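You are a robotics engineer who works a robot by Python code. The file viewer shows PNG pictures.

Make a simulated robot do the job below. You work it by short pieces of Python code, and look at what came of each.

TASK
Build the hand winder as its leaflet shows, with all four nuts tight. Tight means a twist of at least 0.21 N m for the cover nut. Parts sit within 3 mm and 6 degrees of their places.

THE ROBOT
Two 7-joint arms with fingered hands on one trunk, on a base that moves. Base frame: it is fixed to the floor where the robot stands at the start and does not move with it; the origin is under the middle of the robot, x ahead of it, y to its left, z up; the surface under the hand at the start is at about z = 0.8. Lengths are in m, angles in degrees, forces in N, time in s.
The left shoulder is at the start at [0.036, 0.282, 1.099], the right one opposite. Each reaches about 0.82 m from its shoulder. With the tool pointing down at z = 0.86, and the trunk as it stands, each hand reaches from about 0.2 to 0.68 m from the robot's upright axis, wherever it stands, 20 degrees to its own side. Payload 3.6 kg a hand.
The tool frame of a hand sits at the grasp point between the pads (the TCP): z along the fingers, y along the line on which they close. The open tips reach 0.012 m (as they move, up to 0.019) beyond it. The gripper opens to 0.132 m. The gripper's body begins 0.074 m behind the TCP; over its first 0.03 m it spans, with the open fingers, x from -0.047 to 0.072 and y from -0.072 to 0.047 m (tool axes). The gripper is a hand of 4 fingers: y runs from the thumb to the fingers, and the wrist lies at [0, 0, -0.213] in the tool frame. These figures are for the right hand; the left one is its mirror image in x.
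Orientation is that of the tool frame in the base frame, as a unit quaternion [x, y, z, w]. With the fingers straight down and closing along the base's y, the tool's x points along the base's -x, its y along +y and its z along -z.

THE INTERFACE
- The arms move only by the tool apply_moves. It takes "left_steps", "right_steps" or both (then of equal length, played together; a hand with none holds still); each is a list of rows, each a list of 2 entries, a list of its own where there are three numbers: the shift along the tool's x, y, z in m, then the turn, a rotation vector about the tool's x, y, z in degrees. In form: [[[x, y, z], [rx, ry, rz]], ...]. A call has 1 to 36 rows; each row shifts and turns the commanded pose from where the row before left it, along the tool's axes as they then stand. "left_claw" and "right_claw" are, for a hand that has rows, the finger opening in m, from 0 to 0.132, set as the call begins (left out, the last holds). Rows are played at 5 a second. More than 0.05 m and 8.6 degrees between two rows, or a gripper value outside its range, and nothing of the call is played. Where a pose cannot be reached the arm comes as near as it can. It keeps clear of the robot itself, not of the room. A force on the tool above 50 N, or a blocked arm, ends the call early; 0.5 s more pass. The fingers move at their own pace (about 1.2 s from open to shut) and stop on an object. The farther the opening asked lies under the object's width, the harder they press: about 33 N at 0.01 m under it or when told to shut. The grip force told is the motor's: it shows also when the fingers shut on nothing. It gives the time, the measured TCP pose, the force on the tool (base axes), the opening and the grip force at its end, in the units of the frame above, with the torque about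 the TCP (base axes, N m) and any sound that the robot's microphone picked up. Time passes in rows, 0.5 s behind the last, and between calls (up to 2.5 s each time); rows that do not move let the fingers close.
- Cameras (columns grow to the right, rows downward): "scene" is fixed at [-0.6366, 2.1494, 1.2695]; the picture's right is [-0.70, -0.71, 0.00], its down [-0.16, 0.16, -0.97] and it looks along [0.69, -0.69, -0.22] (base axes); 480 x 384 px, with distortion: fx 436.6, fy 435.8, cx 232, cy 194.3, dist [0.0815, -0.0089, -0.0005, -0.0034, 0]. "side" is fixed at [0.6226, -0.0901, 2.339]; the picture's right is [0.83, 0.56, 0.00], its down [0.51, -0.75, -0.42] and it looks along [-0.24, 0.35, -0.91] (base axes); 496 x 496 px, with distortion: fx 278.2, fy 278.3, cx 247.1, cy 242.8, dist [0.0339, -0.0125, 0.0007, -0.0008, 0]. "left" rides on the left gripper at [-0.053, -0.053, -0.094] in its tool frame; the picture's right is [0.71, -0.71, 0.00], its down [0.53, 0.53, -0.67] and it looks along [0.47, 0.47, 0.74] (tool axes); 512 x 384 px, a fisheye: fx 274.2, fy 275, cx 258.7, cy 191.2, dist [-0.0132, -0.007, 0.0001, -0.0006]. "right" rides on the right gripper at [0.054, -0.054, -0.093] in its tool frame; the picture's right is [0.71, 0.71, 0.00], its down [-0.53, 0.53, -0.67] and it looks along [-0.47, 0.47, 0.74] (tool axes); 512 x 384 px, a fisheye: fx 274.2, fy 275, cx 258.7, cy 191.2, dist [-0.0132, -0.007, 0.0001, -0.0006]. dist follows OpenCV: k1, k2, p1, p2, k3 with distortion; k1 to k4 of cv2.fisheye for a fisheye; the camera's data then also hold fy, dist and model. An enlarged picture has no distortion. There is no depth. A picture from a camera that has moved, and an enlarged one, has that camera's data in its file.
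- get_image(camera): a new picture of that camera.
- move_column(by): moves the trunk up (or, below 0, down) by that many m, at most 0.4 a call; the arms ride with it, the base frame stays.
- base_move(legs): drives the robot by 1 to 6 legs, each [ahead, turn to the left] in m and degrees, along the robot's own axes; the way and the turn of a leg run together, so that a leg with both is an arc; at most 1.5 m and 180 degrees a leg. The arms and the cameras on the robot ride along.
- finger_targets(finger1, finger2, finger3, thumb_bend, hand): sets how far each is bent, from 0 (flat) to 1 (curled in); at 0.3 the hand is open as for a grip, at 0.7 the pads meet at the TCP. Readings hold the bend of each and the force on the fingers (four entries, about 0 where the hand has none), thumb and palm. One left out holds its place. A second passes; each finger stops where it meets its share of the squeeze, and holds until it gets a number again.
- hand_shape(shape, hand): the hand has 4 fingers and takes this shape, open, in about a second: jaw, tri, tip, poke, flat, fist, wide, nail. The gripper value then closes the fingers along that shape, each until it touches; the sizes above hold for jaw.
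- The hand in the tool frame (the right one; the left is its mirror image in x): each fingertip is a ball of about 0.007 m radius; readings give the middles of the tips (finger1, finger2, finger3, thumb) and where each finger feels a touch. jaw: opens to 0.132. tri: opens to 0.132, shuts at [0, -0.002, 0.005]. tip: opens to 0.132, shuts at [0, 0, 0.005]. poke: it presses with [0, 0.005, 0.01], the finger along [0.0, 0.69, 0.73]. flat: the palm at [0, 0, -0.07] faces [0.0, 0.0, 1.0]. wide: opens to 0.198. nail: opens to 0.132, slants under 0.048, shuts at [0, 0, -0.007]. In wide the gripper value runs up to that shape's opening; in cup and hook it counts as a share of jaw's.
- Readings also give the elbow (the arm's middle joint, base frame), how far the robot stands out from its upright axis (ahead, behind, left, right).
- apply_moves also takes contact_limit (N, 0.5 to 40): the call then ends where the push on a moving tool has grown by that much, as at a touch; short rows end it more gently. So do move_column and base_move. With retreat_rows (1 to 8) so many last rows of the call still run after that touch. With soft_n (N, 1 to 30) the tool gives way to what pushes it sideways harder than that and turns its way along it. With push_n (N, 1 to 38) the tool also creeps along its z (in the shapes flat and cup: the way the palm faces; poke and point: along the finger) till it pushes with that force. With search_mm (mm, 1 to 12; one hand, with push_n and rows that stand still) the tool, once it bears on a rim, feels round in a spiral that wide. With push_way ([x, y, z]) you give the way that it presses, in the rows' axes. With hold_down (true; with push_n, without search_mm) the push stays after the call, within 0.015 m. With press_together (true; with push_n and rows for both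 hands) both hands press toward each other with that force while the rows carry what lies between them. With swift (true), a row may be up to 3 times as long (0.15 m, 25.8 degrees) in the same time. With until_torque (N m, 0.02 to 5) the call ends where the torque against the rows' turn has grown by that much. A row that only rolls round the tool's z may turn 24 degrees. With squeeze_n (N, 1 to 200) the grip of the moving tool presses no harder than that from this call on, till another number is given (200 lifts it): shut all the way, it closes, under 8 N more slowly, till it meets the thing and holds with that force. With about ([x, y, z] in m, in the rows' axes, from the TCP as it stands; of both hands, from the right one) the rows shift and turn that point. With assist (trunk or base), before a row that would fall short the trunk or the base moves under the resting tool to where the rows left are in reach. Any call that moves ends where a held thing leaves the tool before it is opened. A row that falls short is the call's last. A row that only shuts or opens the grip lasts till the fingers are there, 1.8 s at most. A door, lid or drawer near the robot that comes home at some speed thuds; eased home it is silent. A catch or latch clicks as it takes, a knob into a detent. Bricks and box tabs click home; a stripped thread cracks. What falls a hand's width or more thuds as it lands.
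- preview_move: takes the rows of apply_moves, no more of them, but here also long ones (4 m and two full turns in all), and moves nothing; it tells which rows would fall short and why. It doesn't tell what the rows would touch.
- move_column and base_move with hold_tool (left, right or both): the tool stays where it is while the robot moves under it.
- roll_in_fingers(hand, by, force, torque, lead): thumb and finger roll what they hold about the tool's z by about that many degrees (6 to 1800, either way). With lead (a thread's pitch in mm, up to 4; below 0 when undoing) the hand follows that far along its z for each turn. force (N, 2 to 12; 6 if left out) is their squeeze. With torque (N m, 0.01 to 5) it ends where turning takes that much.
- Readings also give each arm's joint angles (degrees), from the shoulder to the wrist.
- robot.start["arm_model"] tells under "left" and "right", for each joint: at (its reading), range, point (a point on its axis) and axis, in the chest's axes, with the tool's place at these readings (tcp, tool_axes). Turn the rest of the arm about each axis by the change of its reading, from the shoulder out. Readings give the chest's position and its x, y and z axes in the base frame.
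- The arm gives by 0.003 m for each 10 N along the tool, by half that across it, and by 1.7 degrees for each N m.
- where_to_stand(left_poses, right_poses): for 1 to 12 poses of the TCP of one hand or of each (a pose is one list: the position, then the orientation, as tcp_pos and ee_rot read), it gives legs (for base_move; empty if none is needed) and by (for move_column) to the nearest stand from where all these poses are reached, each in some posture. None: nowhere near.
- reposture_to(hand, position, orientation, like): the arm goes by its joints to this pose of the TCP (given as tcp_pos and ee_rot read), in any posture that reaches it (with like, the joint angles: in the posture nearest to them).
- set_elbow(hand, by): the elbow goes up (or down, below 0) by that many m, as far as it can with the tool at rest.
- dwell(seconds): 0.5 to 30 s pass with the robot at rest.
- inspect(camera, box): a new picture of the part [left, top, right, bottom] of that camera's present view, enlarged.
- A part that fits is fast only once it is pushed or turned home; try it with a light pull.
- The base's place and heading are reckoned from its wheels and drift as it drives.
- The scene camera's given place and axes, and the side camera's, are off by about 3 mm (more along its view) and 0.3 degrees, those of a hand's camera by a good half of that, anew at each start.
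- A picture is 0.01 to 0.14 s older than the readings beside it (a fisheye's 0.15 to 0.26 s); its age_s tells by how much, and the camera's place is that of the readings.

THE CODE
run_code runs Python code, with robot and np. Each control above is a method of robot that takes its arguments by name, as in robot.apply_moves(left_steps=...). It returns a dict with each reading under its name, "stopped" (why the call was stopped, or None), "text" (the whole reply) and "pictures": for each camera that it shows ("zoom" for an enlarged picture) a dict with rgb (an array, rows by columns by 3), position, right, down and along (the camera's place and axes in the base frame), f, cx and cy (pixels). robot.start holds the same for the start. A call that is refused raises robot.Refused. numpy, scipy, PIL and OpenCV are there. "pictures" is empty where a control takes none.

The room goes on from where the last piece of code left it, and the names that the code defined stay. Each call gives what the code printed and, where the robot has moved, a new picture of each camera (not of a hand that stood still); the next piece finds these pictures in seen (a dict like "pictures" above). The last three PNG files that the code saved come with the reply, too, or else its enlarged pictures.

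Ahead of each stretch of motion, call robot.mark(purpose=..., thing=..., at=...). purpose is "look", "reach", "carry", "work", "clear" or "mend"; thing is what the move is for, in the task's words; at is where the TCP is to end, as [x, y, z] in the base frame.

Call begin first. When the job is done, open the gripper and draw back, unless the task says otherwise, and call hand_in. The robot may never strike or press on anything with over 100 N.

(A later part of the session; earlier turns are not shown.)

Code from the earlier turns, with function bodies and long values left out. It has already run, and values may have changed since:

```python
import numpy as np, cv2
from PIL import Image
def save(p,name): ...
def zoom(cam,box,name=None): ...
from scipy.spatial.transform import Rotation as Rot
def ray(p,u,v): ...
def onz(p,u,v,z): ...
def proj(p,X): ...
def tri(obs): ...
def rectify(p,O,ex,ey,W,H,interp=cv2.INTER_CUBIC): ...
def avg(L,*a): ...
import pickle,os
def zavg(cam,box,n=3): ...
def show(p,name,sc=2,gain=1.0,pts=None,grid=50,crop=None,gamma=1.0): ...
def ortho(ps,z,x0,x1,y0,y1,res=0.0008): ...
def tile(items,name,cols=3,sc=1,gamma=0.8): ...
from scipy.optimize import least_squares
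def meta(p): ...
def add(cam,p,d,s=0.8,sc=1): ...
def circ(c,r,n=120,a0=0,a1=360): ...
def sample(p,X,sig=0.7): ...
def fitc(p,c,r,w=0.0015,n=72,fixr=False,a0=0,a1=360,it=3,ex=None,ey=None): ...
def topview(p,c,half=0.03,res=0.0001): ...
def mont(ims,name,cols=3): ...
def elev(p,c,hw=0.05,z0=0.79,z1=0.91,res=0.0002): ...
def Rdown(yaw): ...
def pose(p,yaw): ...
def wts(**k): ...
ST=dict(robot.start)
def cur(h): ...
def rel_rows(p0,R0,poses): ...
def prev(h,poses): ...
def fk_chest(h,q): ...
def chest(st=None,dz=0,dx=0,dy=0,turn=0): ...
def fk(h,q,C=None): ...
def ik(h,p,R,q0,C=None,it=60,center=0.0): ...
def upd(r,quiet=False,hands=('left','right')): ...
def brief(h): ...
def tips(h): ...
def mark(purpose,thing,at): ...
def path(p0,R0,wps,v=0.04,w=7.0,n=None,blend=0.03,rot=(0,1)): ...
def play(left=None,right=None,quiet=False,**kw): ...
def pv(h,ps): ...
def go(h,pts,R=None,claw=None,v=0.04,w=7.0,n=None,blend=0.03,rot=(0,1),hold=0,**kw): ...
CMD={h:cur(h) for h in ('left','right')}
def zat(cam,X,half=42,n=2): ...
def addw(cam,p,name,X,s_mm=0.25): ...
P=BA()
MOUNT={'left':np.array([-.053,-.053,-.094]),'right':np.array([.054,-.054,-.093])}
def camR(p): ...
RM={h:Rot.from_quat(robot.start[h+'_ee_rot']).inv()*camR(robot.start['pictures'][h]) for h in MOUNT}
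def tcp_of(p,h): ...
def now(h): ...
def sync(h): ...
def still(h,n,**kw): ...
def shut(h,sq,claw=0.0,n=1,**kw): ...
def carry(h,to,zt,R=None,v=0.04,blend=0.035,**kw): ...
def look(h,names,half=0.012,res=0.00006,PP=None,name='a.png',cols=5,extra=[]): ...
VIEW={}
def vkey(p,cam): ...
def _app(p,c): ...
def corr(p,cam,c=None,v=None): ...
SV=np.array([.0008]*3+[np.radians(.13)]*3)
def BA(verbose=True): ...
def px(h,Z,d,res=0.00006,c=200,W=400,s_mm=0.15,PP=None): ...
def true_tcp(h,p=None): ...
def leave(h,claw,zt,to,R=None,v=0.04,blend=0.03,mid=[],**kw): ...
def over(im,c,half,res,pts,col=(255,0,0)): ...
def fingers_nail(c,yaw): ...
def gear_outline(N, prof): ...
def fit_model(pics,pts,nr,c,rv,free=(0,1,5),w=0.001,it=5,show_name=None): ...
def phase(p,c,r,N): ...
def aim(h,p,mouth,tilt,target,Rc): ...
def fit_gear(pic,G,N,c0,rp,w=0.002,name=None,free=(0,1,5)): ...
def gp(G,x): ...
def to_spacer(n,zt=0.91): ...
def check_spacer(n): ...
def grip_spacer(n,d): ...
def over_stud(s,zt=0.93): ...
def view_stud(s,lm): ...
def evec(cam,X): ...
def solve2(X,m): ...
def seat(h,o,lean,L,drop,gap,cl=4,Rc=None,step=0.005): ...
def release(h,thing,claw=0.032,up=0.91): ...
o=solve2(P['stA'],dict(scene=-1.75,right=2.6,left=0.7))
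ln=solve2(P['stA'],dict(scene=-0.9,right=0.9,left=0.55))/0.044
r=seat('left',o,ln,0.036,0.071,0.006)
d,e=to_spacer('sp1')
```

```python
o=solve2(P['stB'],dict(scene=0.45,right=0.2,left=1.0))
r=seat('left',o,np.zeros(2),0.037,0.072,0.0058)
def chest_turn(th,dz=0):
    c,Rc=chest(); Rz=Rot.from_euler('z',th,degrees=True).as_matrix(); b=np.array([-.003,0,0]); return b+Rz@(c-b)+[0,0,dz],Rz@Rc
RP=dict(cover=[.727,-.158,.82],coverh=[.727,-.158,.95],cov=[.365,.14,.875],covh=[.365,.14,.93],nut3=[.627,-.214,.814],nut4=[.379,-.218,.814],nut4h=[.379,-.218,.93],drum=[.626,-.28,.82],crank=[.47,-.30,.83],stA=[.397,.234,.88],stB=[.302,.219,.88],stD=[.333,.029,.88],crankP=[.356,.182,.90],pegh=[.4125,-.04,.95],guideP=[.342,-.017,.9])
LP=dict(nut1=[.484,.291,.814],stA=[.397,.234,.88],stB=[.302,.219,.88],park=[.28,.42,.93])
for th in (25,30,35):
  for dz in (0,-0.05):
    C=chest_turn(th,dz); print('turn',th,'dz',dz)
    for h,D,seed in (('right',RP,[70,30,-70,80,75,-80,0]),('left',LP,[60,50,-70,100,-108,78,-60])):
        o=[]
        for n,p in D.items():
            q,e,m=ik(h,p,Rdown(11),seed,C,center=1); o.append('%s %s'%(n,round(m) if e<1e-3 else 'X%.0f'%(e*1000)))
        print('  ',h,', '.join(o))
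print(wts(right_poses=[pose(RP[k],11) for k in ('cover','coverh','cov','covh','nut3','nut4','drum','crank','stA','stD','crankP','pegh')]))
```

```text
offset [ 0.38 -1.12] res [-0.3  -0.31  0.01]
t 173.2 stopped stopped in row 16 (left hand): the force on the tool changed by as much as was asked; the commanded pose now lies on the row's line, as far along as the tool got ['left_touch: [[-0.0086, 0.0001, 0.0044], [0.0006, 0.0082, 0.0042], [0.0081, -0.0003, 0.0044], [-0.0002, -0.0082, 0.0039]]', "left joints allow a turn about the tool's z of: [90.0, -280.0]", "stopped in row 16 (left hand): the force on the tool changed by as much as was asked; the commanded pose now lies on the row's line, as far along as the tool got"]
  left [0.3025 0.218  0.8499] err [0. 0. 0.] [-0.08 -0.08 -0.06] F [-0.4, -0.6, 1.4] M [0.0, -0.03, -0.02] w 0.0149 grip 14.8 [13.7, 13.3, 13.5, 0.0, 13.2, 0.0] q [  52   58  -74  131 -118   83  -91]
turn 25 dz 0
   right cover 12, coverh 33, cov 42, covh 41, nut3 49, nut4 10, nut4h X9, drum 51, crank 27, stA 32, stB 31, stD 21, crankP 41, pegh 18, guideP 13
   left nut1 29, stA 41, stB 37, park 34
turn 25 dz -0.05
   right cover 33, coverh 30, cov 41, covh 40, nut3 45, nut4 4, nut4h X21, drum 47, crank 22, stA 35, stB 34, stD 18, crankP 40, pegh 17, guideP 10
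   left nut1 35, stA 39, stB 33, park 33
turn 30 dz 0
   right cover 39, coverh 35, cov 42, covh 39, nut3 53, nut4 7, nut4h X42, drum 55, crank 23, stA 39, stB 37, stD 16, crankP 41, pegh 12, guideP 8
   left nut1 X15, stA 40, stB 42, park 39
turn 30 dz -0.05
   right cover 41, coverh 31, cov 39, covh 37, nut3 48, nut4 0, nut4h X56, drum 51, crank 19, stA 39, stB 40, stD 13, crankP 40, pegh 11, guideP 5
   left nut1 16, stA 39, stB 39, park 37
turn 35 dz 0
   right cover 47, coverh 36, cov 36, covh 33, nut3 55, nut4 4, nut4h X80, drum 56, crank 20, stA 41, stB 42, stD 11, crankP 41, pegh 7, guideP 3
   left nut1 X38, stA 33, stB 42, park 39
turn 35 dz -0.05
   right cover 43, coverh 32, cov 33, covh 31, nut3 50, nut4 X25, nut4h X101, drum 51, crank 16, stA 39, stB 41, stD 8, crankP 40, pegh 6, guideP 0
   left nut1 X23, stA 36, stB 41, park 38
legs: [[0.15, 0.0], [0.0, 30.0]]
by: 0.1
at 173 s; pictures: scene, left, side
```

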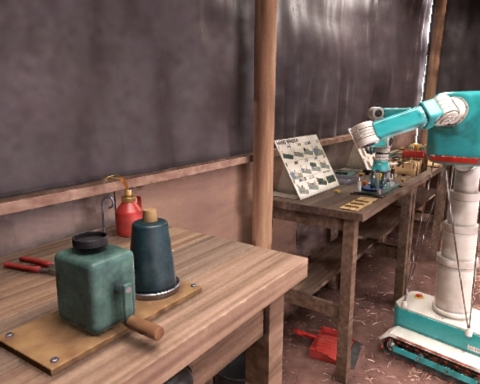

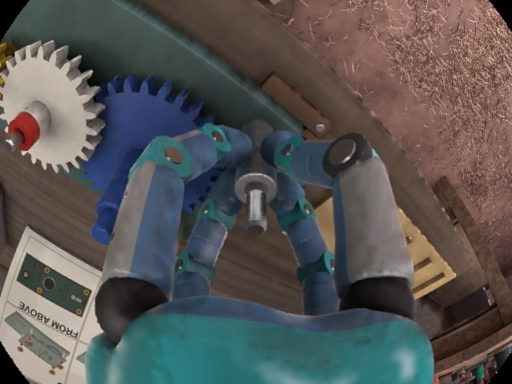

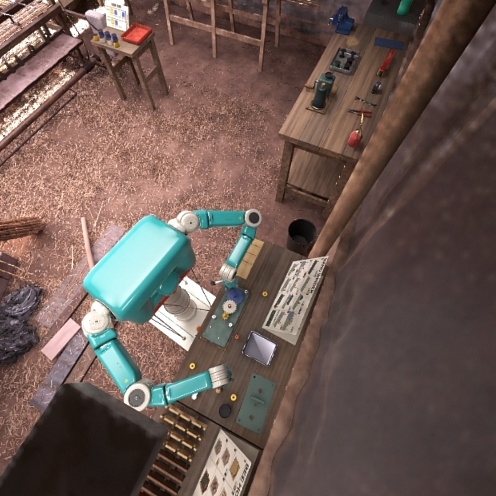

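```python
release('left','spacer',claw=0.040)
c=P['nut1']; p0=CMD['left'][0]; YK=Rdown(5)
mark('reach','cover nut',[*c[:2],0.8157])
ps=path(*CMD['left'],([[*p0[:2],.915],[*c[:2],.915],[*c[:2],0.838]],YK),blend=0.02,w=8.3,rot=(0.18,0.9)); pv('left',ps)
play(left=ps)
def check_nut(h,c):
    p,R=now(h); z=zat(h,c,half=50); zc=corr(z,h)
    cc,rr,e=fitc(zc,c,0.0042,w=0.002,it=4); c2,r2,e2=fitc(zc,cc,0.0135,w=0.001); print('tcp err',((p-CMD[h][0])*1000).round(1),(R*CMD[h][1].inv()).as_rotvec(degrees=True).round(2),'nut-tcp',((cc-p)*1000).round(2),((c2-p)*1000).round(2),rr,r2,e,e2)
    mont([topview(zc,cc,0.02,0.00007)],'a.png',1); return cc-p,e,zc,cc
d,e,zc,cc=check_nut('left',c)
```

```text
every row is in reach
t 179.0 stopped None ["left joints allow a turn about the tool's z of: [130.0, -240.0]"]
  left [0.4825 0.2921 0.8382] err [-0.8  0.6  0.2] [-0.12  0.11 -0.3 ] F [0.3, 0.2, 1.0] M [0.0, -0.01, 0.02] w 0.0401 grip 0.1 [0.0, 0.0, 0.0, 0.0, 0.1, 0.0] q [  54   52  -63   89 -107   80  -40]
tcp err [-0.9  1.9  0.2] [-0.14  0.21  0.01] nut-tcp [ -0.29  -0.3  -25.05] [ -0.66  -0.34 -25.05] 0.004343592115036813 0.013196502180907588 1.3583888857684549e-05 8.209087955812156e-05
at 179 s; pictures: scene, left, side, a.png
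```

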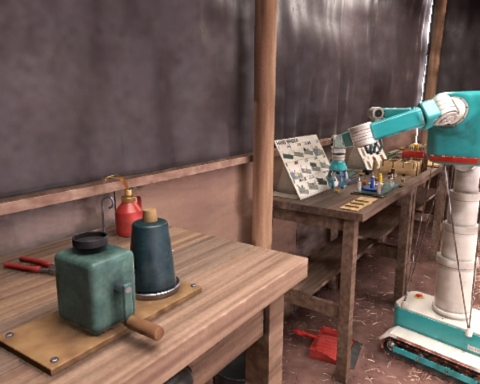

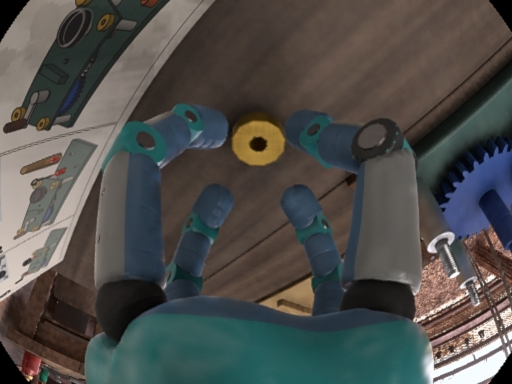

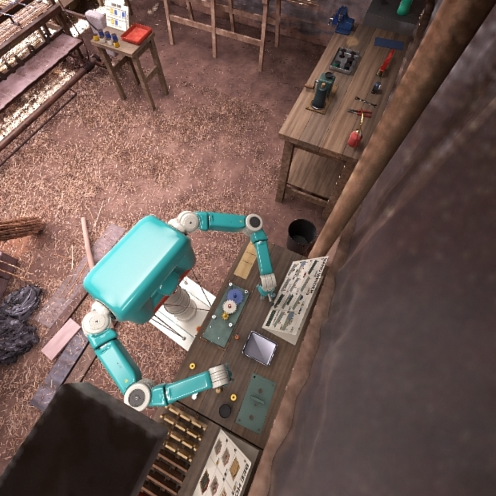

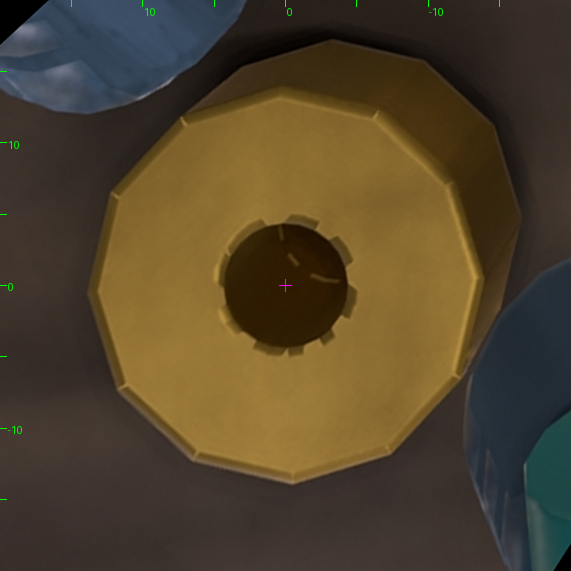

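```python
g=CMD['left'][0]+[d[0],d[1],0]; g[2]=0.8155; YK=Rdown(16.5)
go('left',[g],YK,n=3,quiet=True)
shut('left',10,n=2)
p,R=now('left'); z=zat('left',p-[0,0,.003],half=50); zc=corr(z,'left')
cc,rr,e=fitc(zc,p-[0,0,.003],0.0043,w=0.002,it=4); print((cc-p)*1000,rr,e)
show(zc,'a.png',1.3,pts=[circ(cc,rr),circ(cc,.0139)])
q,e,m=ik('left',[.36,.385,.93],Rdown(115),ST['left_joint angles'],chest_turn(28),center=1); print(q.round(),e,m)
q,e,m=ik('left',[.36,.385,.93],Rdown(115),ST['left_joint angles'],chest_turn(0),center=1); print(q.round(),e,m)
```

```text
t 181.3 stopped None ['left_mean force: [-0.11, 0.12, 0.4]', 'left_touch: [[-0.0131, -0.0002, 0.0049], [0.0016, 0.0135, 0.0055], [0.0152, -0.0006, 0.0058], [0.0008, -0.0143, 0.0049]]', 'right_mean force: [-0.16, -0.37, -0.08]', "left joints allow a turn about the tool's z of: [140.0, -230.0]"]
  left [0.4834 0.2916 0.8152] err [ 0.4  0.4 -0.3] [0.   0.   0.05] F [0.1, -0.1, 0.0] M [-0.03, 0.0, 0.0] w 0.022 grip 10.0 [8.9, 8.6, 9.9, 0.1, 9.1, 0.0] q [  52   50  -63   87 -110   79  -29]
  tips [[-17.4, 0.4, 5.1], [0.4, 18.8, 4.8], [18.3, 0.3, 5.9], [-0.2, -17.9, 5.6]]
[-2.866   0.9026 -3.    ] 0.004417249155235138 2.2401139129015523e-05
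[ 80.  44. -82.  88. -91.  78.  57.] 2.744113435923259e-16 36.69391515514802
[ 45.  85. -54. 122. -96.  79.  73.] 4.001451202443838e-16 22.26222820370394
at 181 s; pictures: scene, left, side, a.png
```

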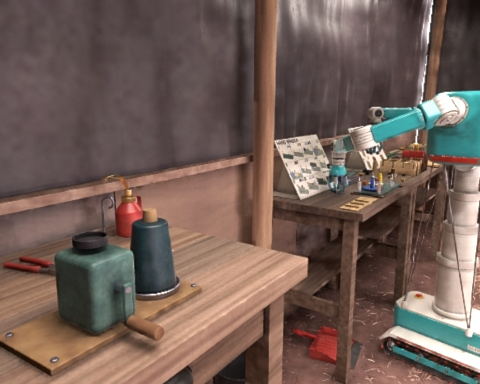

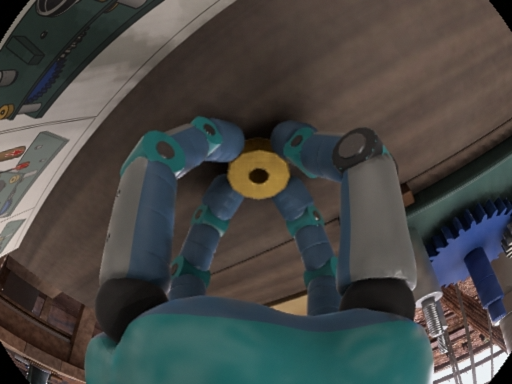

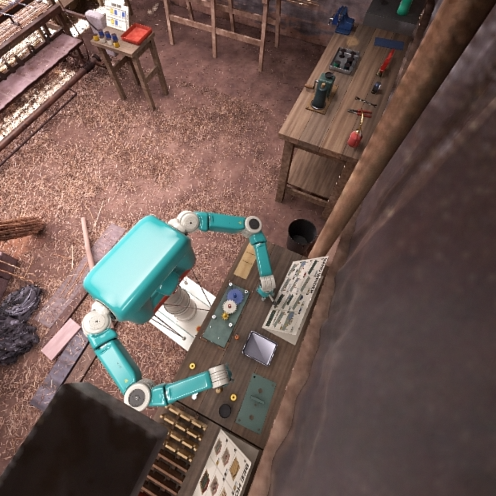

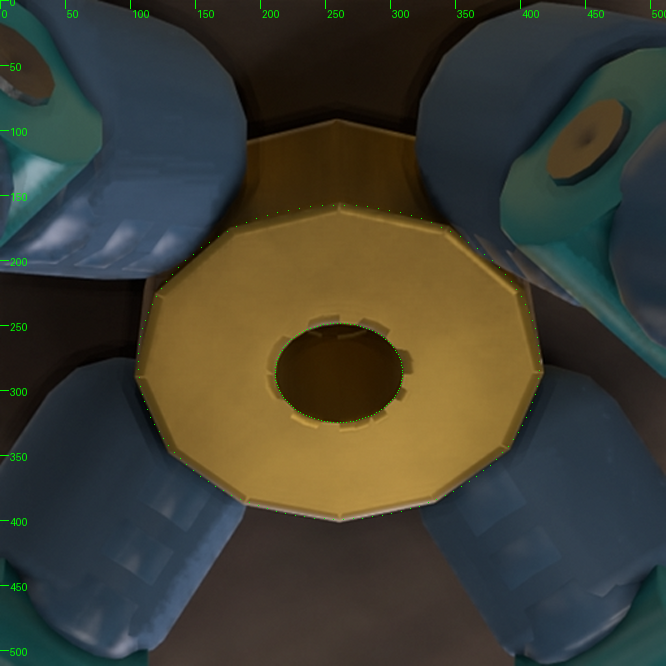

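```python
from scipy.ndimage import distance_transform_edt
mk=np.zeros((384,512),np.uint8)
for poly in ([(85,384),(85,315),(100,290),(100,200),(115,155),(150,130),(210,115),(245,130),(275,130),(295,120),(370,125),(392,160),(412,215),(418,300),(430,330),(430,384)],):
    cv2.fillPoly(mk,[np.array(poly,np.int32)],1)
cv2.fillPoly(mk,[np.array([(240,200),(275,200),(298,250),(305,297),(207,297),(214,250)],np.int32)],0)
vv,uu=np.mgrid[:384,:512]; mk[np.hypot(uu-258,vv-191)>285]=1; mk[0]=mk[-1]=1; mk[:,0]=mk[:,-1]=1
DT=distance_transform_edt(1-mk)
def fakecam(h,p,R):
    q=meta(robot.start['pictures'][h]); M=(R*RM[h]).as_matrix(); q.update(position=np.array(p)+R.apply(MOUNT[h]),right=M[:,0],down=M[:,1],along=M[:,2]); return q
def vis(h,p,R,X):
    uv=proj(fakecam(h,p,R),X); u=np.clip(uv[:,0],0,511).astype(int); v=np.clip(uv[:,1],0,383).astype(int); return DT[v,u]
X=np.array([P['stA'],P['stB'],P['stA']+[0,0,.012],P['stB']+[0,0,.012]]); res=[]
for x in np.arange(.28,.43,.02):
  for y in np.arange(.35,.43,.02):
    for z in (.90,.93,.96):
      for yaw in range(0,200,5):
        res.append((vis('left',[x,y,z],Rdown(yaw),X).min().round(),round(x,2),round(y,2),z,yaw))
for lo,hi in ((0,60),(60,140),(140,200)): print(sorted([tuple(map(float,r)) for r in res if lo<=r[4]<hi],reverse=True)[:5])
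```

```text
[(53.0, 0.42, 0.35, 0.96, 15.0), (53.0, 0.4, 0.37, 0.96, 25.0), (50.0, 0.42, 0.37, 0.96, 20.0), (50.0, 0.42, 0.35, 0.96, 10.0), (50.0, 0.38, 0.35, 0.93, 25.0)]
[(30.0, 0.32, 0.39, 0.96, 60.0), (30.0, 0.3, 0.37, 0.96, 60.0), (27.0, 0.28, 0.37, 0.96, 70.0), (25.0, 0.32, 0.41, 0.96, 65.0), (25.0, 0.3, 0.39, 0.96, 65.0)]
[(12.0, 0.42, 0.41, 0.96, 195.0), (11.0, 0.42, 0.43, 0.96, 190.0), (11.0, 0.42, 0.39, 0.96, 195.0), (9.0, 0.42, 0.43, 0.93, 185.0), (8.0, 0.4, 0.43, 0.96, 195.0)]
at 181 s; pictures: none, as the robot has not moved
```

```python
print(vis('left',[.36,.37,.95],Rdown(40),X))
p0=np.array([.4833,.2914,.8150]); CMD['left']=(p0,YK)
mark('carry','cover nut',[.36,.37,.95])
ps=path(*CMD['left'],([[*p0[:2],.90],[.36,.37,.95]],Rdown(40)),blend=0.04,rot=(.25,1)); pv('left',ps)
r=play(left=ps)
zs=zavg('side',[90,200,290,400]); zsc=corr(zs,'side')
im=topview(zsc,[0,0,0.0],0.7,0.0016); over(im,[0,0,0],.7,.0016,[(0,0,.35),(0,0,.3)]); im.save('a.png')
```

```text
[55.7584 38.8973 51.     41.4367]
every row is in reach
t 183.4 stopped None ['left_touch: [[-0.0136, -0.0001, 0.0053], [0.0014, 0.0144, 0.0053], [0.0149, -0.0013, 0.0047], [0.0009, -0.0145, 0.0052]]', "left joints allow a turn about the tool's z of: [170.0, -170.0]"]
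  left [0.3582 0.3686 0.9506] err [-1.8 -1.4  0.6] [-0.07 -0.15 -0.12] F [0.1, 0.2, -0.1] M [-0.03, -0.02, 0.01] w 0.022 grip 9.9 [8.9, 8.4, 10.1, 0.0, 9.2, 0.1] q [ 45  84 -50 124 -95  83   0]
at 183 s; pictures: scene, left, side, a.png
```

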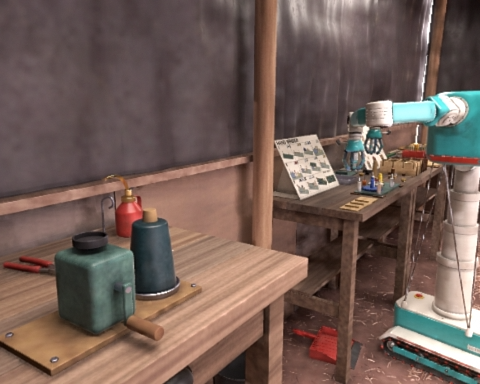

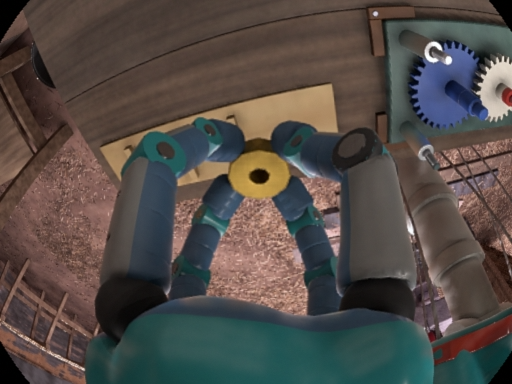

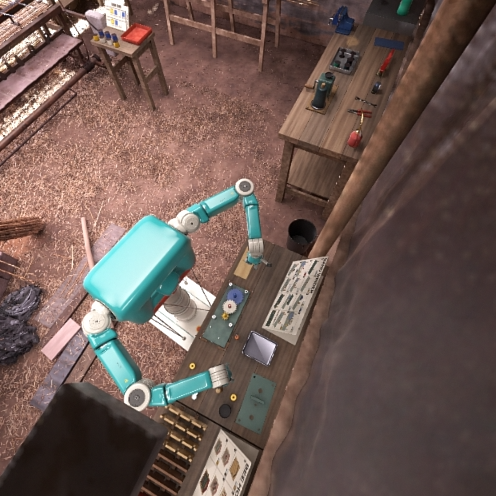

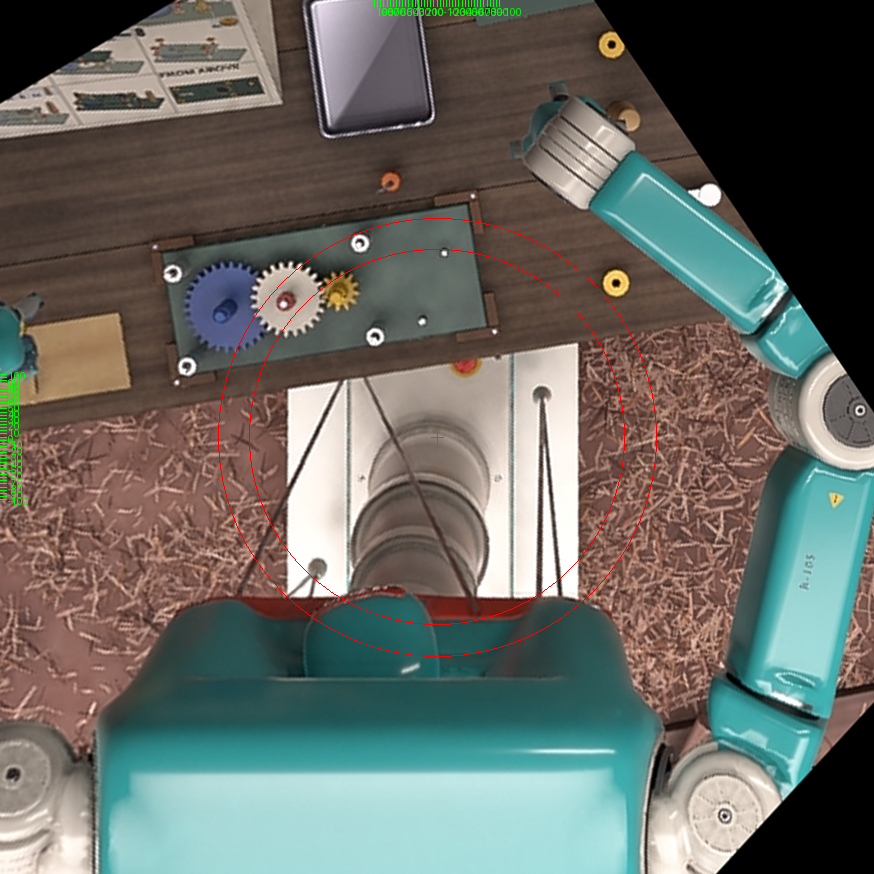

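```python
mark('reach','cover plate',[.727,-.158,.82])
r=robot.base_move(legs=[[0.0,28.0]],hold_tool='both'); upd(r)
print(r['robot x, y, heading'],r['chest position'],r['stands out'],r['left_elbow'],r['right_elbow'])
```

```text
t 188.5 stopped None ['left_touch: [[-0.0133, 0.0008, 0.005], [0.0013, 0.0134, 0.0045], [0.0125, -0.0014, 0.0048], [-0.0004, -0.0126, 0.0052]]']
  left [0.3536 0.3706 0.9507] err [-6.4  0.6  0.7] [-0.08  0.22  0.5 ] F [-0.2, -0.4, -0.8] M [0.02, 0.0, -0.01] w 0.0218 grip 6.9 [6.0, 6.1, 5.8, 0.0, 6.2, 0.0] q [  68   43  -60   91 -102   94  -19]
  right [ 0.539  -0.1582  0.9591] err [-1.   1.8 -0.9] [-0.24  0.09  0.52] F [0.2, 0.6, 1.1] M [-0.02, -0.02, 0.03] w 0.0307 grip 0.0 [0.0, 0.0, 0.0, 0.0, 0.1, 0.0] q [ 53  79 -55 114  86 -85 -26]
[0.0121, -0.0225, 28.7] [0.0125, -0.024, 1.2003] [0.581, 0.261, 0.486, 0.624] [0.0887, 0.4888, 1.1508] [0.4357, -0.4263, 1.1992]
at 189 s; pictures: scene, left, side
```

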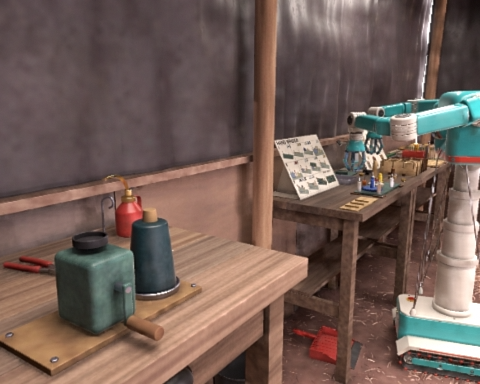

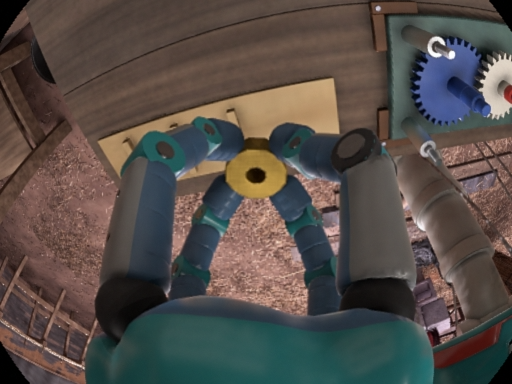

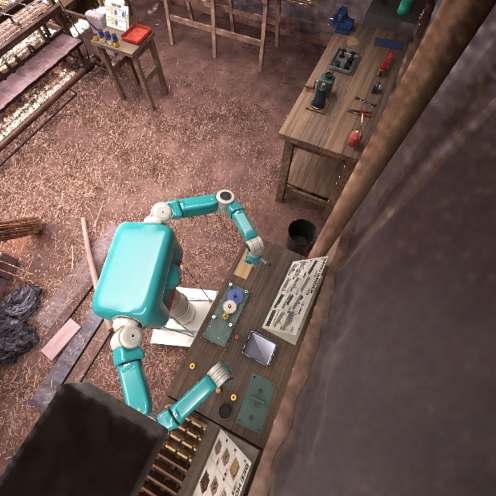

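```python
ZL=look('left',['stA','stB','sFL','ax2'],0.02,0.0001,name='a.png')
ZR=look('right',['nut2','nut3','sFR','sNR','pPeg','pGuide','stC','stD'],0.02,0.0001,name='b.png',cols=4)
```

```text
at 189 s; pictures: a.png, b.png
```

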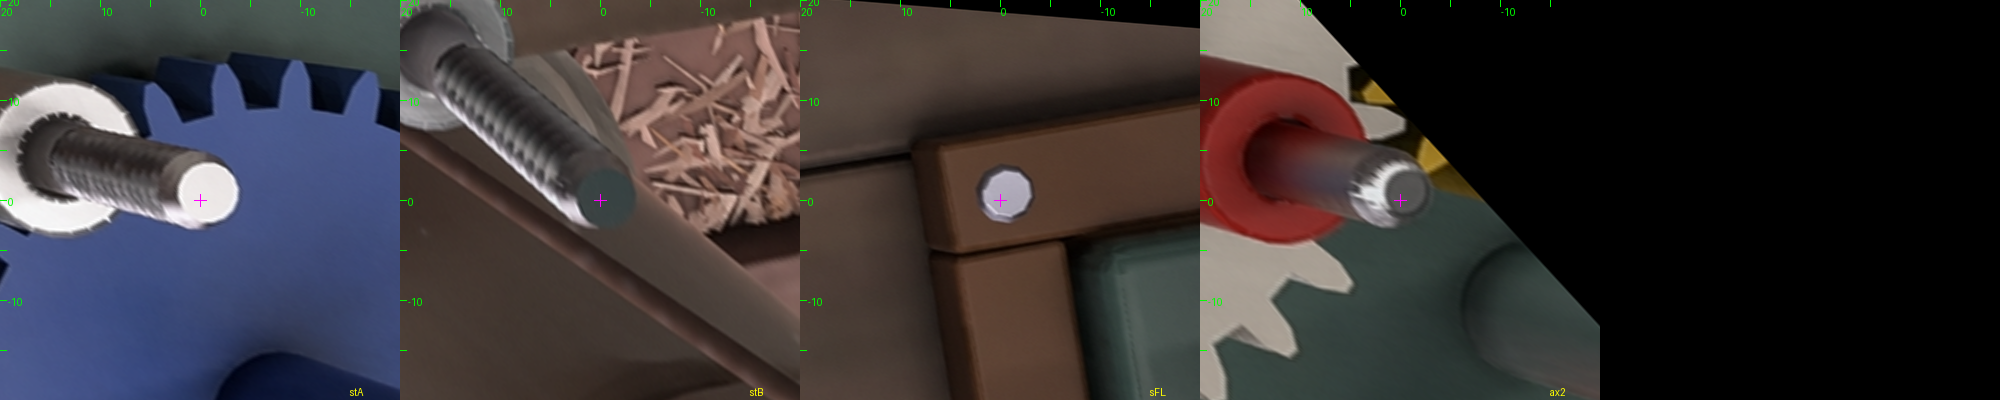

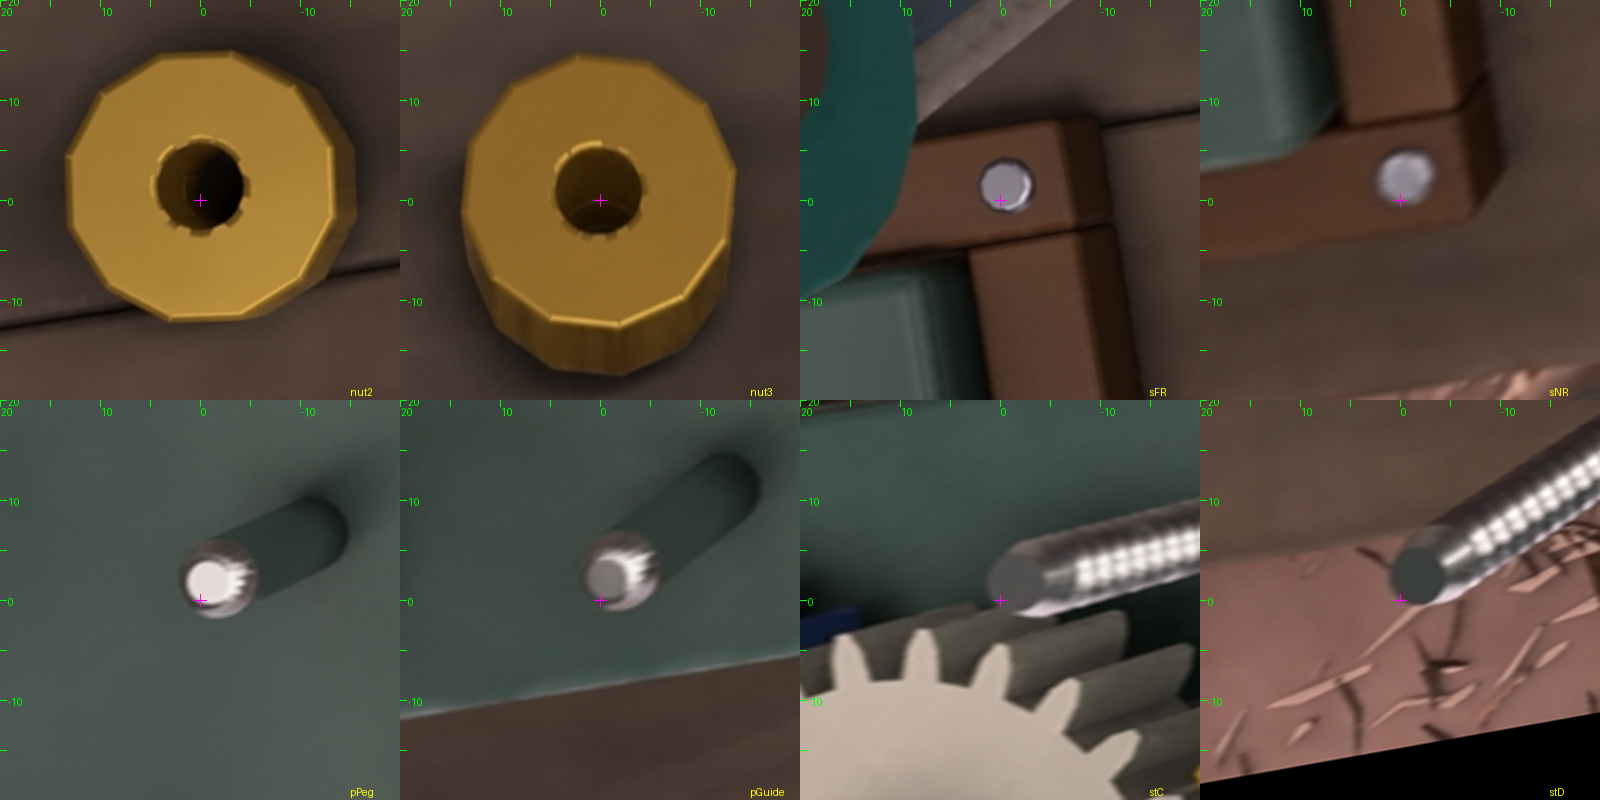

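```python
def localize(h,Z,d,res=0.00006,c=200,W=400,PP=None,extra=[]):
    PP=P if PP is None else PP; ob=list(extra)
    for n,(u,v) in d.items():
        X=PP[n]+[-(v%W+.5-c)*res,-(u%W+.5-c)*res,0]; ob.append((Z[n],proj(corr(Z[n],h),X),PP[n]))
    def f(v):
        r=[(proj(corr(p,h,v=v),X)-uv)/p['f']*np.linalg.norm(X-p['position'])/0.0002 for p,uv,X in ob]
        return np.r_[np.concatenate(r),v/(SV*[1.6,1.6,1.6,1.3,1.3,1.3])]
    s=least_squares(f,np.zeros(6),x_scale=1e-3); VIEW[vkey(ob[0][0],h)]=s.x
    p,R=true_tcp(h); print('res mm',(s.fun[:-6]*0.2).round(2),'tcp',p,'err',((p-CMD[h][0])*1000).round(1),(R*CMD[h][1].inv()).as_rotvec(degrees=True).round(2)); return p,R
CMD['left']=localize('left',ZL,dict(stA=(208,193),stB=(606,197),sFL=(1006,194),ax2=(1405,192)),0.0001)
CMD['right']=localize('right',ZR,dict(nut2=(200,186),nut3=(598,190),sFR=(1005,186),sNR=(1404,179),pPeg=(207,582),pGuide=(607,579),stC=(1015,580),stD=(1416,575)),0.0001)
YC=Rdown(11.5); t=np.array([.727,-.158,.865])
ps=path(*CMD['right'],([[.65,-.158,.945],t],YC),blend=0.05); pv('right',ps+[(t-[0,0,.045],YC)])
r=play(right=ps,right_claw=0.092)
```

```text
res mm [-0.18  0.09  0.29 -0.21 -0.13 -0.17  0.04  0.2 ] tcp [0.3543 0.3714 0.949 ] err [-5.7  1.4 -1. ] [-0.13  0.22  0.48]
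res mm [-0.03 -0.07  0.01 -0.04 -0.1   0.09  0.01  0.02  0.02  0.02 -0.08 -0.12  0.22 -0.12 -0.03  0.17] tcp [ 0.5379 -0.1579  0.9589] err [-2.1  2.1 -1.1] [-0.18 -0.08  0.46]
every row is in reach
t 190.6 stopped None ['left_touch: [[-0.0132, 0.0008, 0.0046], [0.0006, 0.0127, 0.0048], [0.0139, -0.0011, 0.0054], [-0.0008, -0.0134, 0.0053]]', "right joints allow a turn about the tool's z of: [240.0, -100.0]"]
  right [ 0.7268 -0.1579  0.8639] err [-0.2  0.1 -1.1] [-0.24  0.09 -0.25] F [0.4, -0.2, 0.4] M [-0.01, 0.01, 0.05] w 0.0902 grip 0.0 [0.0, 0.1, 0.1, 0.1, 0.0, 0.0] q [ 60  51 -59  48  80 -80 -66]
at 191 s; pictures: scene, right, side
```

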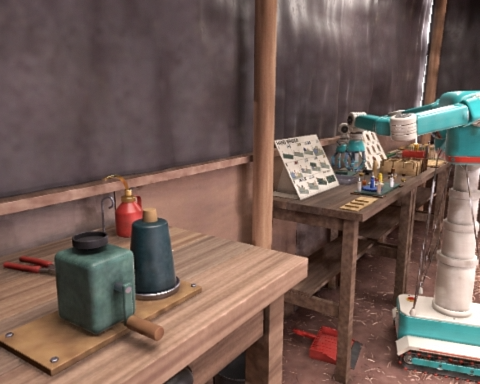

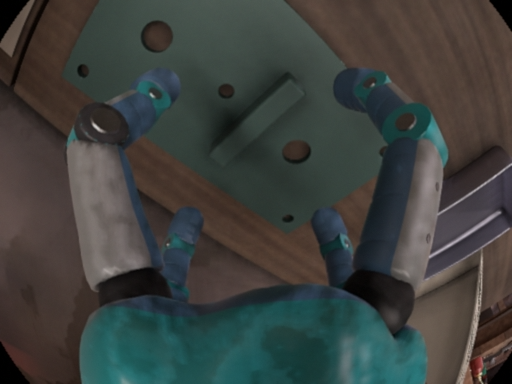

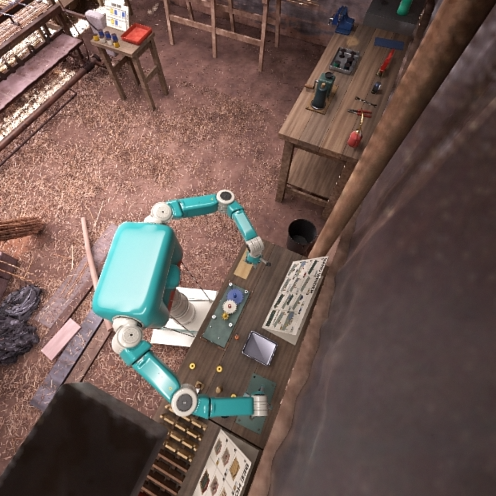

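```python
p,R=now('right'); print(p)
BYr=np.arctan2((P['stC']+P['stD']-P['stA']-P['stB'])[0],(P['stA']+P['stB']-P['stC']-P['stD'])[1]); print(np.degrees(BYr))
RB=Rot.from_rotvec([0,0,BYr]); O=P['ax2'].copy()
for n in ('stA','stB','stC','stD','ax1','ax2','ax3','pPeg','pGuide'): print(n,(RB.inv().apply(P[n]-O)*1000).round(2))
HOLES={n:(RB.inv().apply(P[n]-O)*[1,1,0],r) for n,r in dict(stA=.005,stB=.005,stC=.005,stD=.005,ax1=.0098,ax2=.005,ax3=.0098).items()}
c0=np.array([.7322,-.1808,.8055]); R0=Rot.from_euler('z',11.5,degrees=True)
ZC={}; ims=[]
for n in ('stA','stC','ax1','ax2','ax3'):
    X=c0+R0.apply(HOLES[n][0]); ZC[n]=zat('right',X); zc=corr(ZC[n],'right'); cc,rr,e=fitc(zc,X,HOLES[n][1],w=0.002,it=4); print(n,cc,((cc-X)*1000).round(2),rr,e); ims.append(topview(zc,X,0.015,0.000075))
zh=zat('right',[.727,-.158,.815],half=70); 
ims.append(topview(corr(zh,'right'),[.727,-.158,.8195],0.045,0.000225))
mont(ims,'a.png',3); show(zh,'b.png',2,gamma=0.6)
zs=zavg('scene',[315,150,395,214],4); elev(corr(zs,'scene'),[.727,-.158,0],0.1,0.78,0.86,0.00015).save('c.png')
```

```text
[ 0.7256 -0.1578  0.8654]
9.096044608077891
stA [ 47.88 108.34  12.79]
stB [-47.79 107.81  12.8 ]
stC [ 47.96 -84.61  12.82]
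stD [-47.87 -84.71  12.83]
ax1 [  0.08  62.75 -19.88]
ax2 [0. 0. 0.]
ax3 [  0.1  -53.52 -20.21]
pPeg [  19.98 -164.73  -40.12]
pGuide [ -45.99 -132.    -40.12]
stA [ 0.7558 -0.0655  0.8055] [-1.71 -0.37  0.  ] 0.004819892618895498 2.9222901390959323e-05
stC [ 0.7963 -0.2538  0.8055] [0.26 0.3  0.  ] 0.004890341709452223 3.349836655866318e-05
ax1 [ 0.7183 -0.1195  0.8055] [-1.44 -0.17  0.  ] 0.009837541775381911 4.859015833244293e-05
ax2 [ 0.7317 -0.1809  0.8055] [-0.55 -0.05  0.  ] 0.0049847056199953 2.3711372572699618e-05
ax3 [ 0.7429 -0.2335  0.8055] [-0.02 -0.3   0.  ] 0.00992759721296221 2.636416756152434e-05
at 191 s; pictures: a.png, b.png, c.png
```

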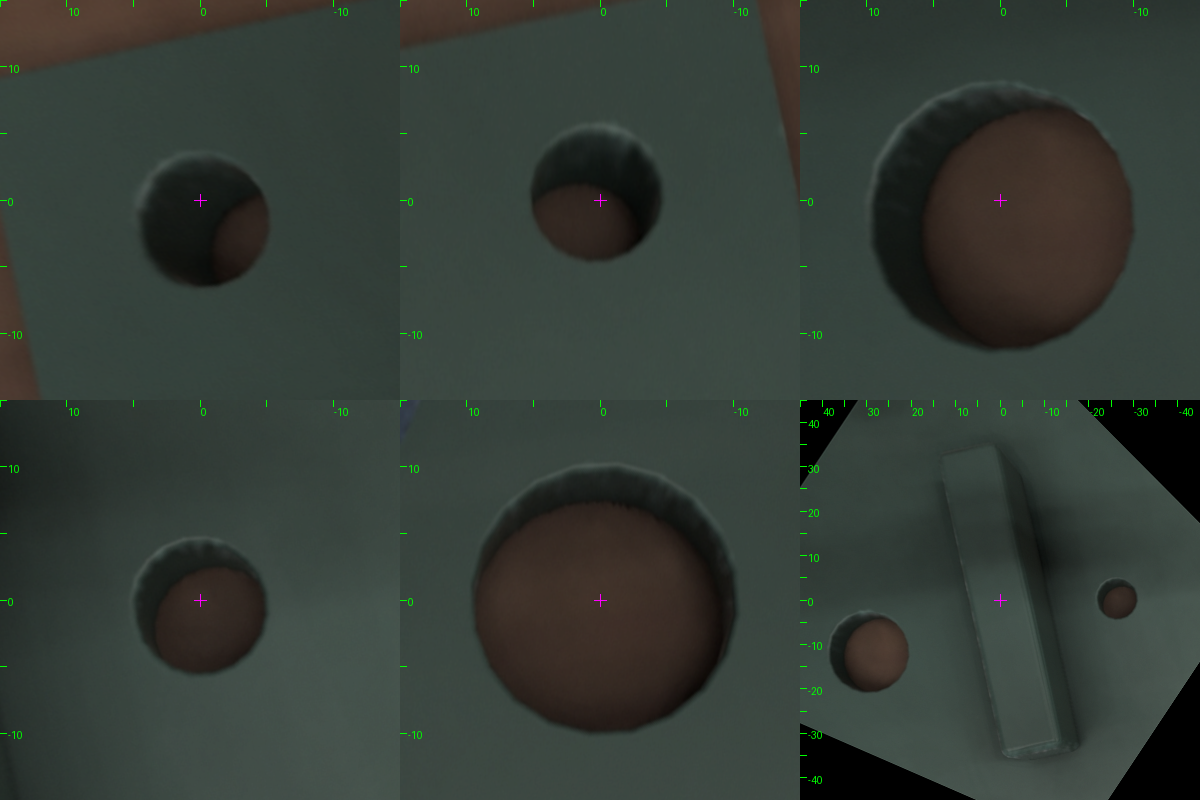

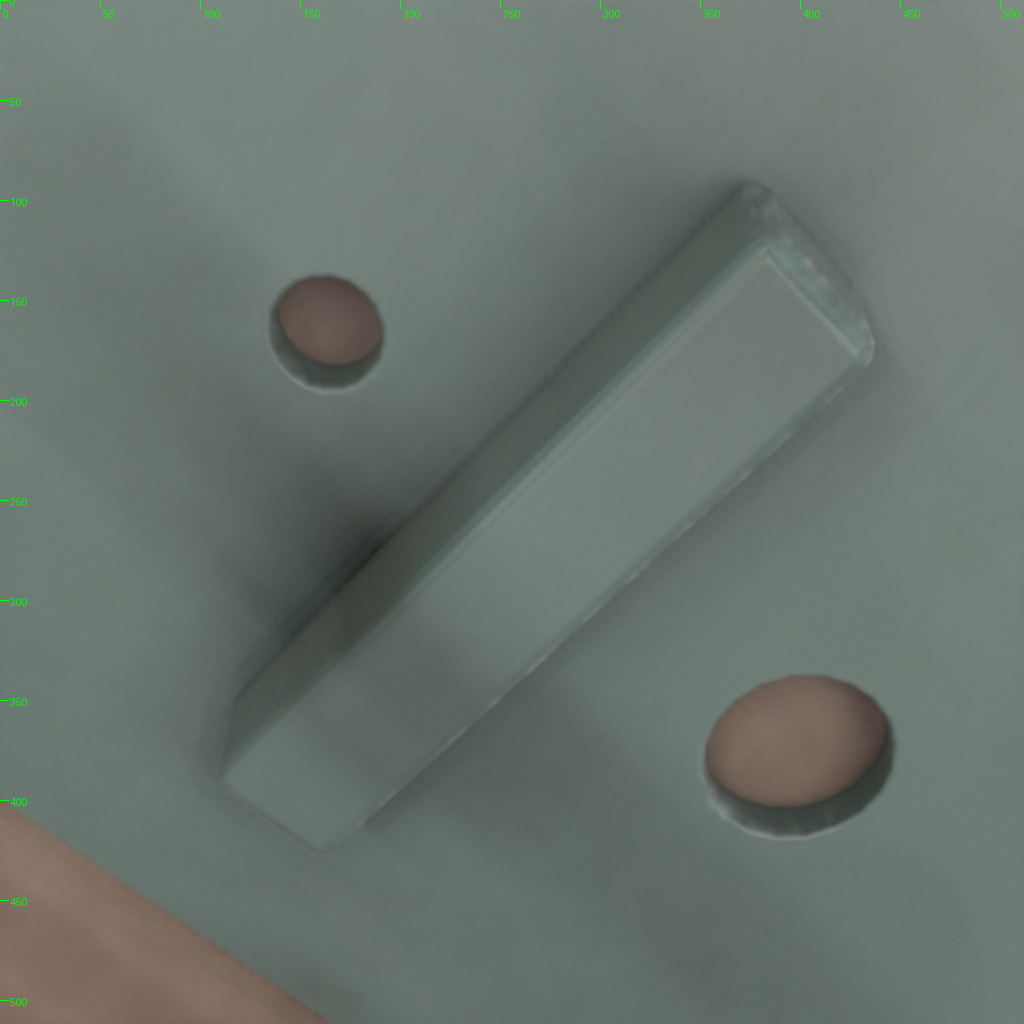

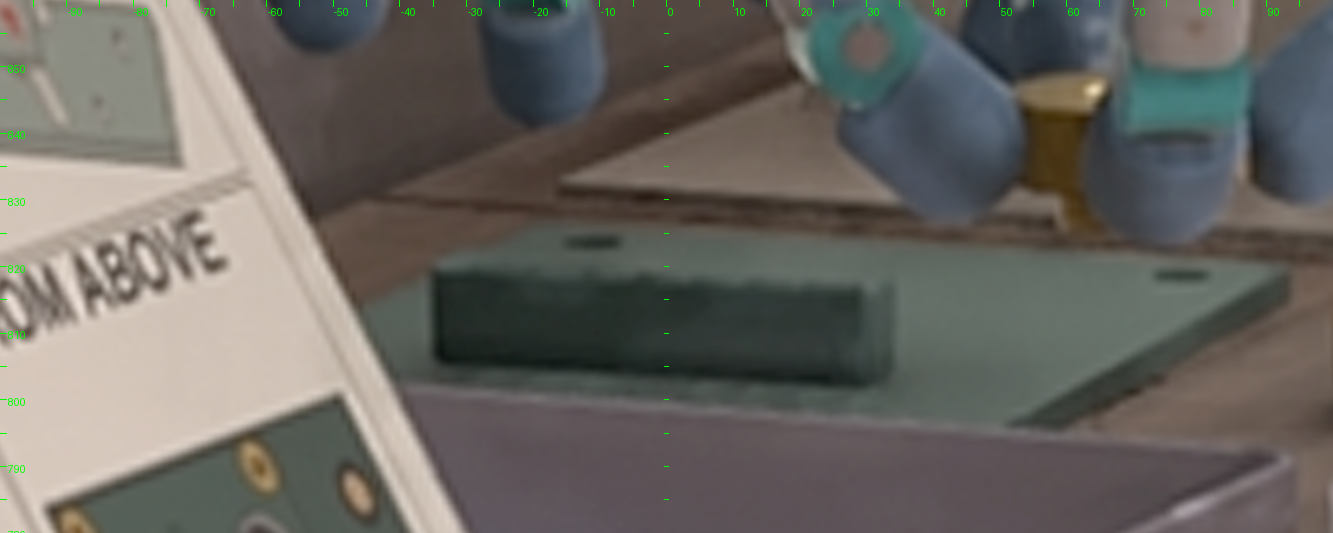

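```python
def cover_model():
    pts=[];nr=[]
    for n,(c,r) in HOLES.items():
        r=0.0099 if r>0.007 else 0.00495
        t=np.linspace(0,2*np.pi,40,endpoint=False); d=np.stack([np.cos(t),np.sin(t),0*t],-1); pts+=list(c+r*d); nr+=list(d)
    return np.array(pts),np.array(nr)
HOLES['stA']=(np.array([.0479,.1081,0]),.005);HOLES['stB']=(np.array([-.0479,.1081,0]),.005);HOLES['stC']=(np.array([.0479,-.0847,0]),.005);HOLES['stD']=(np.array([-.0479,-.0847,0]),.005)
CM=cover_model()
xc,e=fit_model([corr(z,'right') for z in ZC.values()],*CM,[.7317,-.1809,.8055],[0,0,np.radians(12.1)],free=range(6),w=0.0008); print(xc[:3],np.degrees(xc[3:]),e)
CMD['right']=(p+[0.0004,0,-0.0005],Rot.from_rotvec([-0.15,0.05,-0.15],degrees=True)*YC)
YC=Rdown(12.1); g=np.array([.7274,-.158,.8197])
mark('reach','cover plate',g)
go('right',[g],YC,n=5,quiet=True)
print(ST['right_ft_force'],cur('right')[0])
r=shut('right',30,n=4)
```

```text
[ 0.7315 -0.181   0.8059] [-0.2027  0.2147 12.0547] 4.155748473709728e-05
[0.9, 0.1, -0.5] [ 0.7291 -0.1595  0.8184]
t 195.9 stopped None ['left_mean force: [-0.09, -0.07, -0.43]', 'left_touch: [[-0.0131, 0.0009, 0.0042], [0.0007, 0.0137, 0.0053], [0.0135, -0.0002, 0.0048], [-0.0002, -0.0135, 0.0049]]', 'right_mean force: [0.02, 0.04, 0.16]', 'right_touch: [[0.0352, -0.0001, 0.005], [0.0005, 0.0058, 0.0042], [-0.0341, 0.0006, 0.0049], [0.0004, -0.008, 0.0033]]', "right joints allow a turn about the tool's z of: [240.0, -100.0]"]
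  right [ 0.7287 -0.1593  0.8181] err [ 1.3 -1.3 -1.6] [ 0.01 -0.11  0.3 ] F [-0.3, 1.0, 0.6] M [0.01, 0.02, 0.02] w 0.0316 grip 30.3 [26.8, 24.8, 27.6, 0.0, 25.9, 0.0] q [ 58  46 -59  39  79 -75 -72]
  tips [[38.7, -0.4, 5.7], [0.1, 8.4, 4.1], [-37.5, -0.1, 5.2], [0.0, -11.1, 3.3]]
at 196 s; pictures: scene, right, side
```

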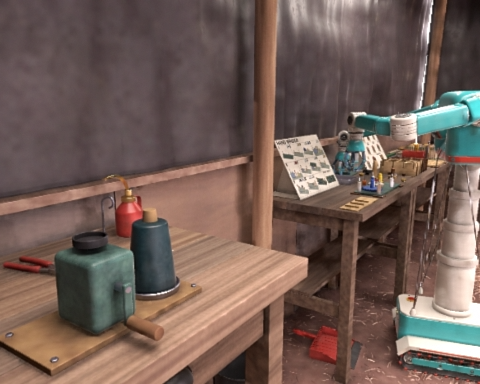

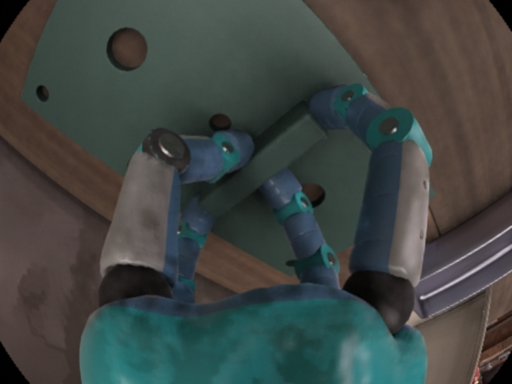

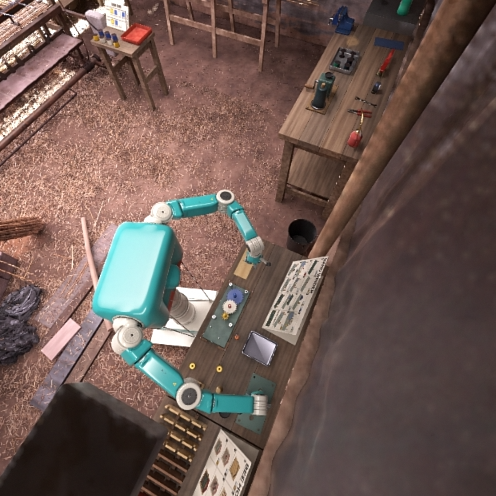

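```python
p0=CMD['right'][0]+[0.0006,-0.0006,-0.001]; CMD['right']=(p0,YC)
mark('carry','cover plate',[.362,.143,.877])
ps=path(*CMD['right'],([[*p0[:2],.90],[.70,-.135,.95]],YC),blend=0.04,v=0.03); pv('right',ps)
r=play(right=ps+[ps[-1]]*2); tips('right')
p,R=now('right')
def fit_cover(c,rv,names=('stC','ax1','ax2','ax3','stA'),h='right',w=0.003):
    pose=Rot.from_rotvec([rv[0],rv[1],0])*Rot.from_rotvec([0,0,rv[2]])
    Z={n:zat(h,c+pose.apply(HOLES[n][0])) for n in names}; pics=[corr(z,h) for z in Z.values()]
    x,e=fit_model(pics,*CM,c,rv,free=range(6),w=w,it=9)
    pose=Rot.from_rotvec([x[3],x[4],0])*Rot.from_rotvec([0,0,x[5]])
    ims=[]
    for n,q in zip(Z,pics):
        show(q,'_t.png',0.8,pts=[pose.apply(CM[0])+x[:3]],gamma=0.6,grid=0); ims.append(Image.open('_t.png').copy())
    os.remove('_t.png'); mont(ims,'a.png',3); return x,e,Z
xc,e,ZC=fit_cover(p+[.0038,-.0225,-.0125],[0,0,np.radians(12.1)]); print((xc[:3]-p)*1000,np.degrees(xc[3:]),e)
```

```text
every row is in reach
t 198.2 stopped None ['left_mean force: [-0.28, -0.35, -0.5]', 'left_touch: [[-0.0129, 0.001, 0.0051], [0.0004, 0.0135, 0.0048], [0.0132, -0.0002, 0.0049], [-0.0013, -0.0139, 0.0046]]', 'right_mean force: [-0.08, 0.04, -4.18]', 'right_touch: [[0.0368, 0.0004, 0.0053], [-0.0007, 0.006, 0.0047], [-0.0336, -0.0001, 0.0053], [-0.0007, -0.0079, 0.0031]]', "right joints allow a turn about the tool's z of: [230.0, -110.0]"]
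  right [ 0.7009 -0.1353  0.9501] err [ 0.9 -0.3  0.1] [0.  0.  0.3] F [1.2, 0.1, -4.6] M [0.04, 0.01, -0.01] w 0.0315 grip 29.8 [26.3, 24.3, 27.0, 0.0, 25.5, 0.0] q [ 64  58 -57  66  82 -89 -56]
  tips [[38.7, -0.4, 5.7], [0.1, 8.4, 4.1], [-37.5, -0.1, 5.2], [0.0, -11.1, 3.3]]
[  3.5586 -23.6205 -14.2907] [ 0.5024  0.4817 12.1247] 5.13214510671745e-05
at 198 s; pictures: scene, right, side, a.png
```

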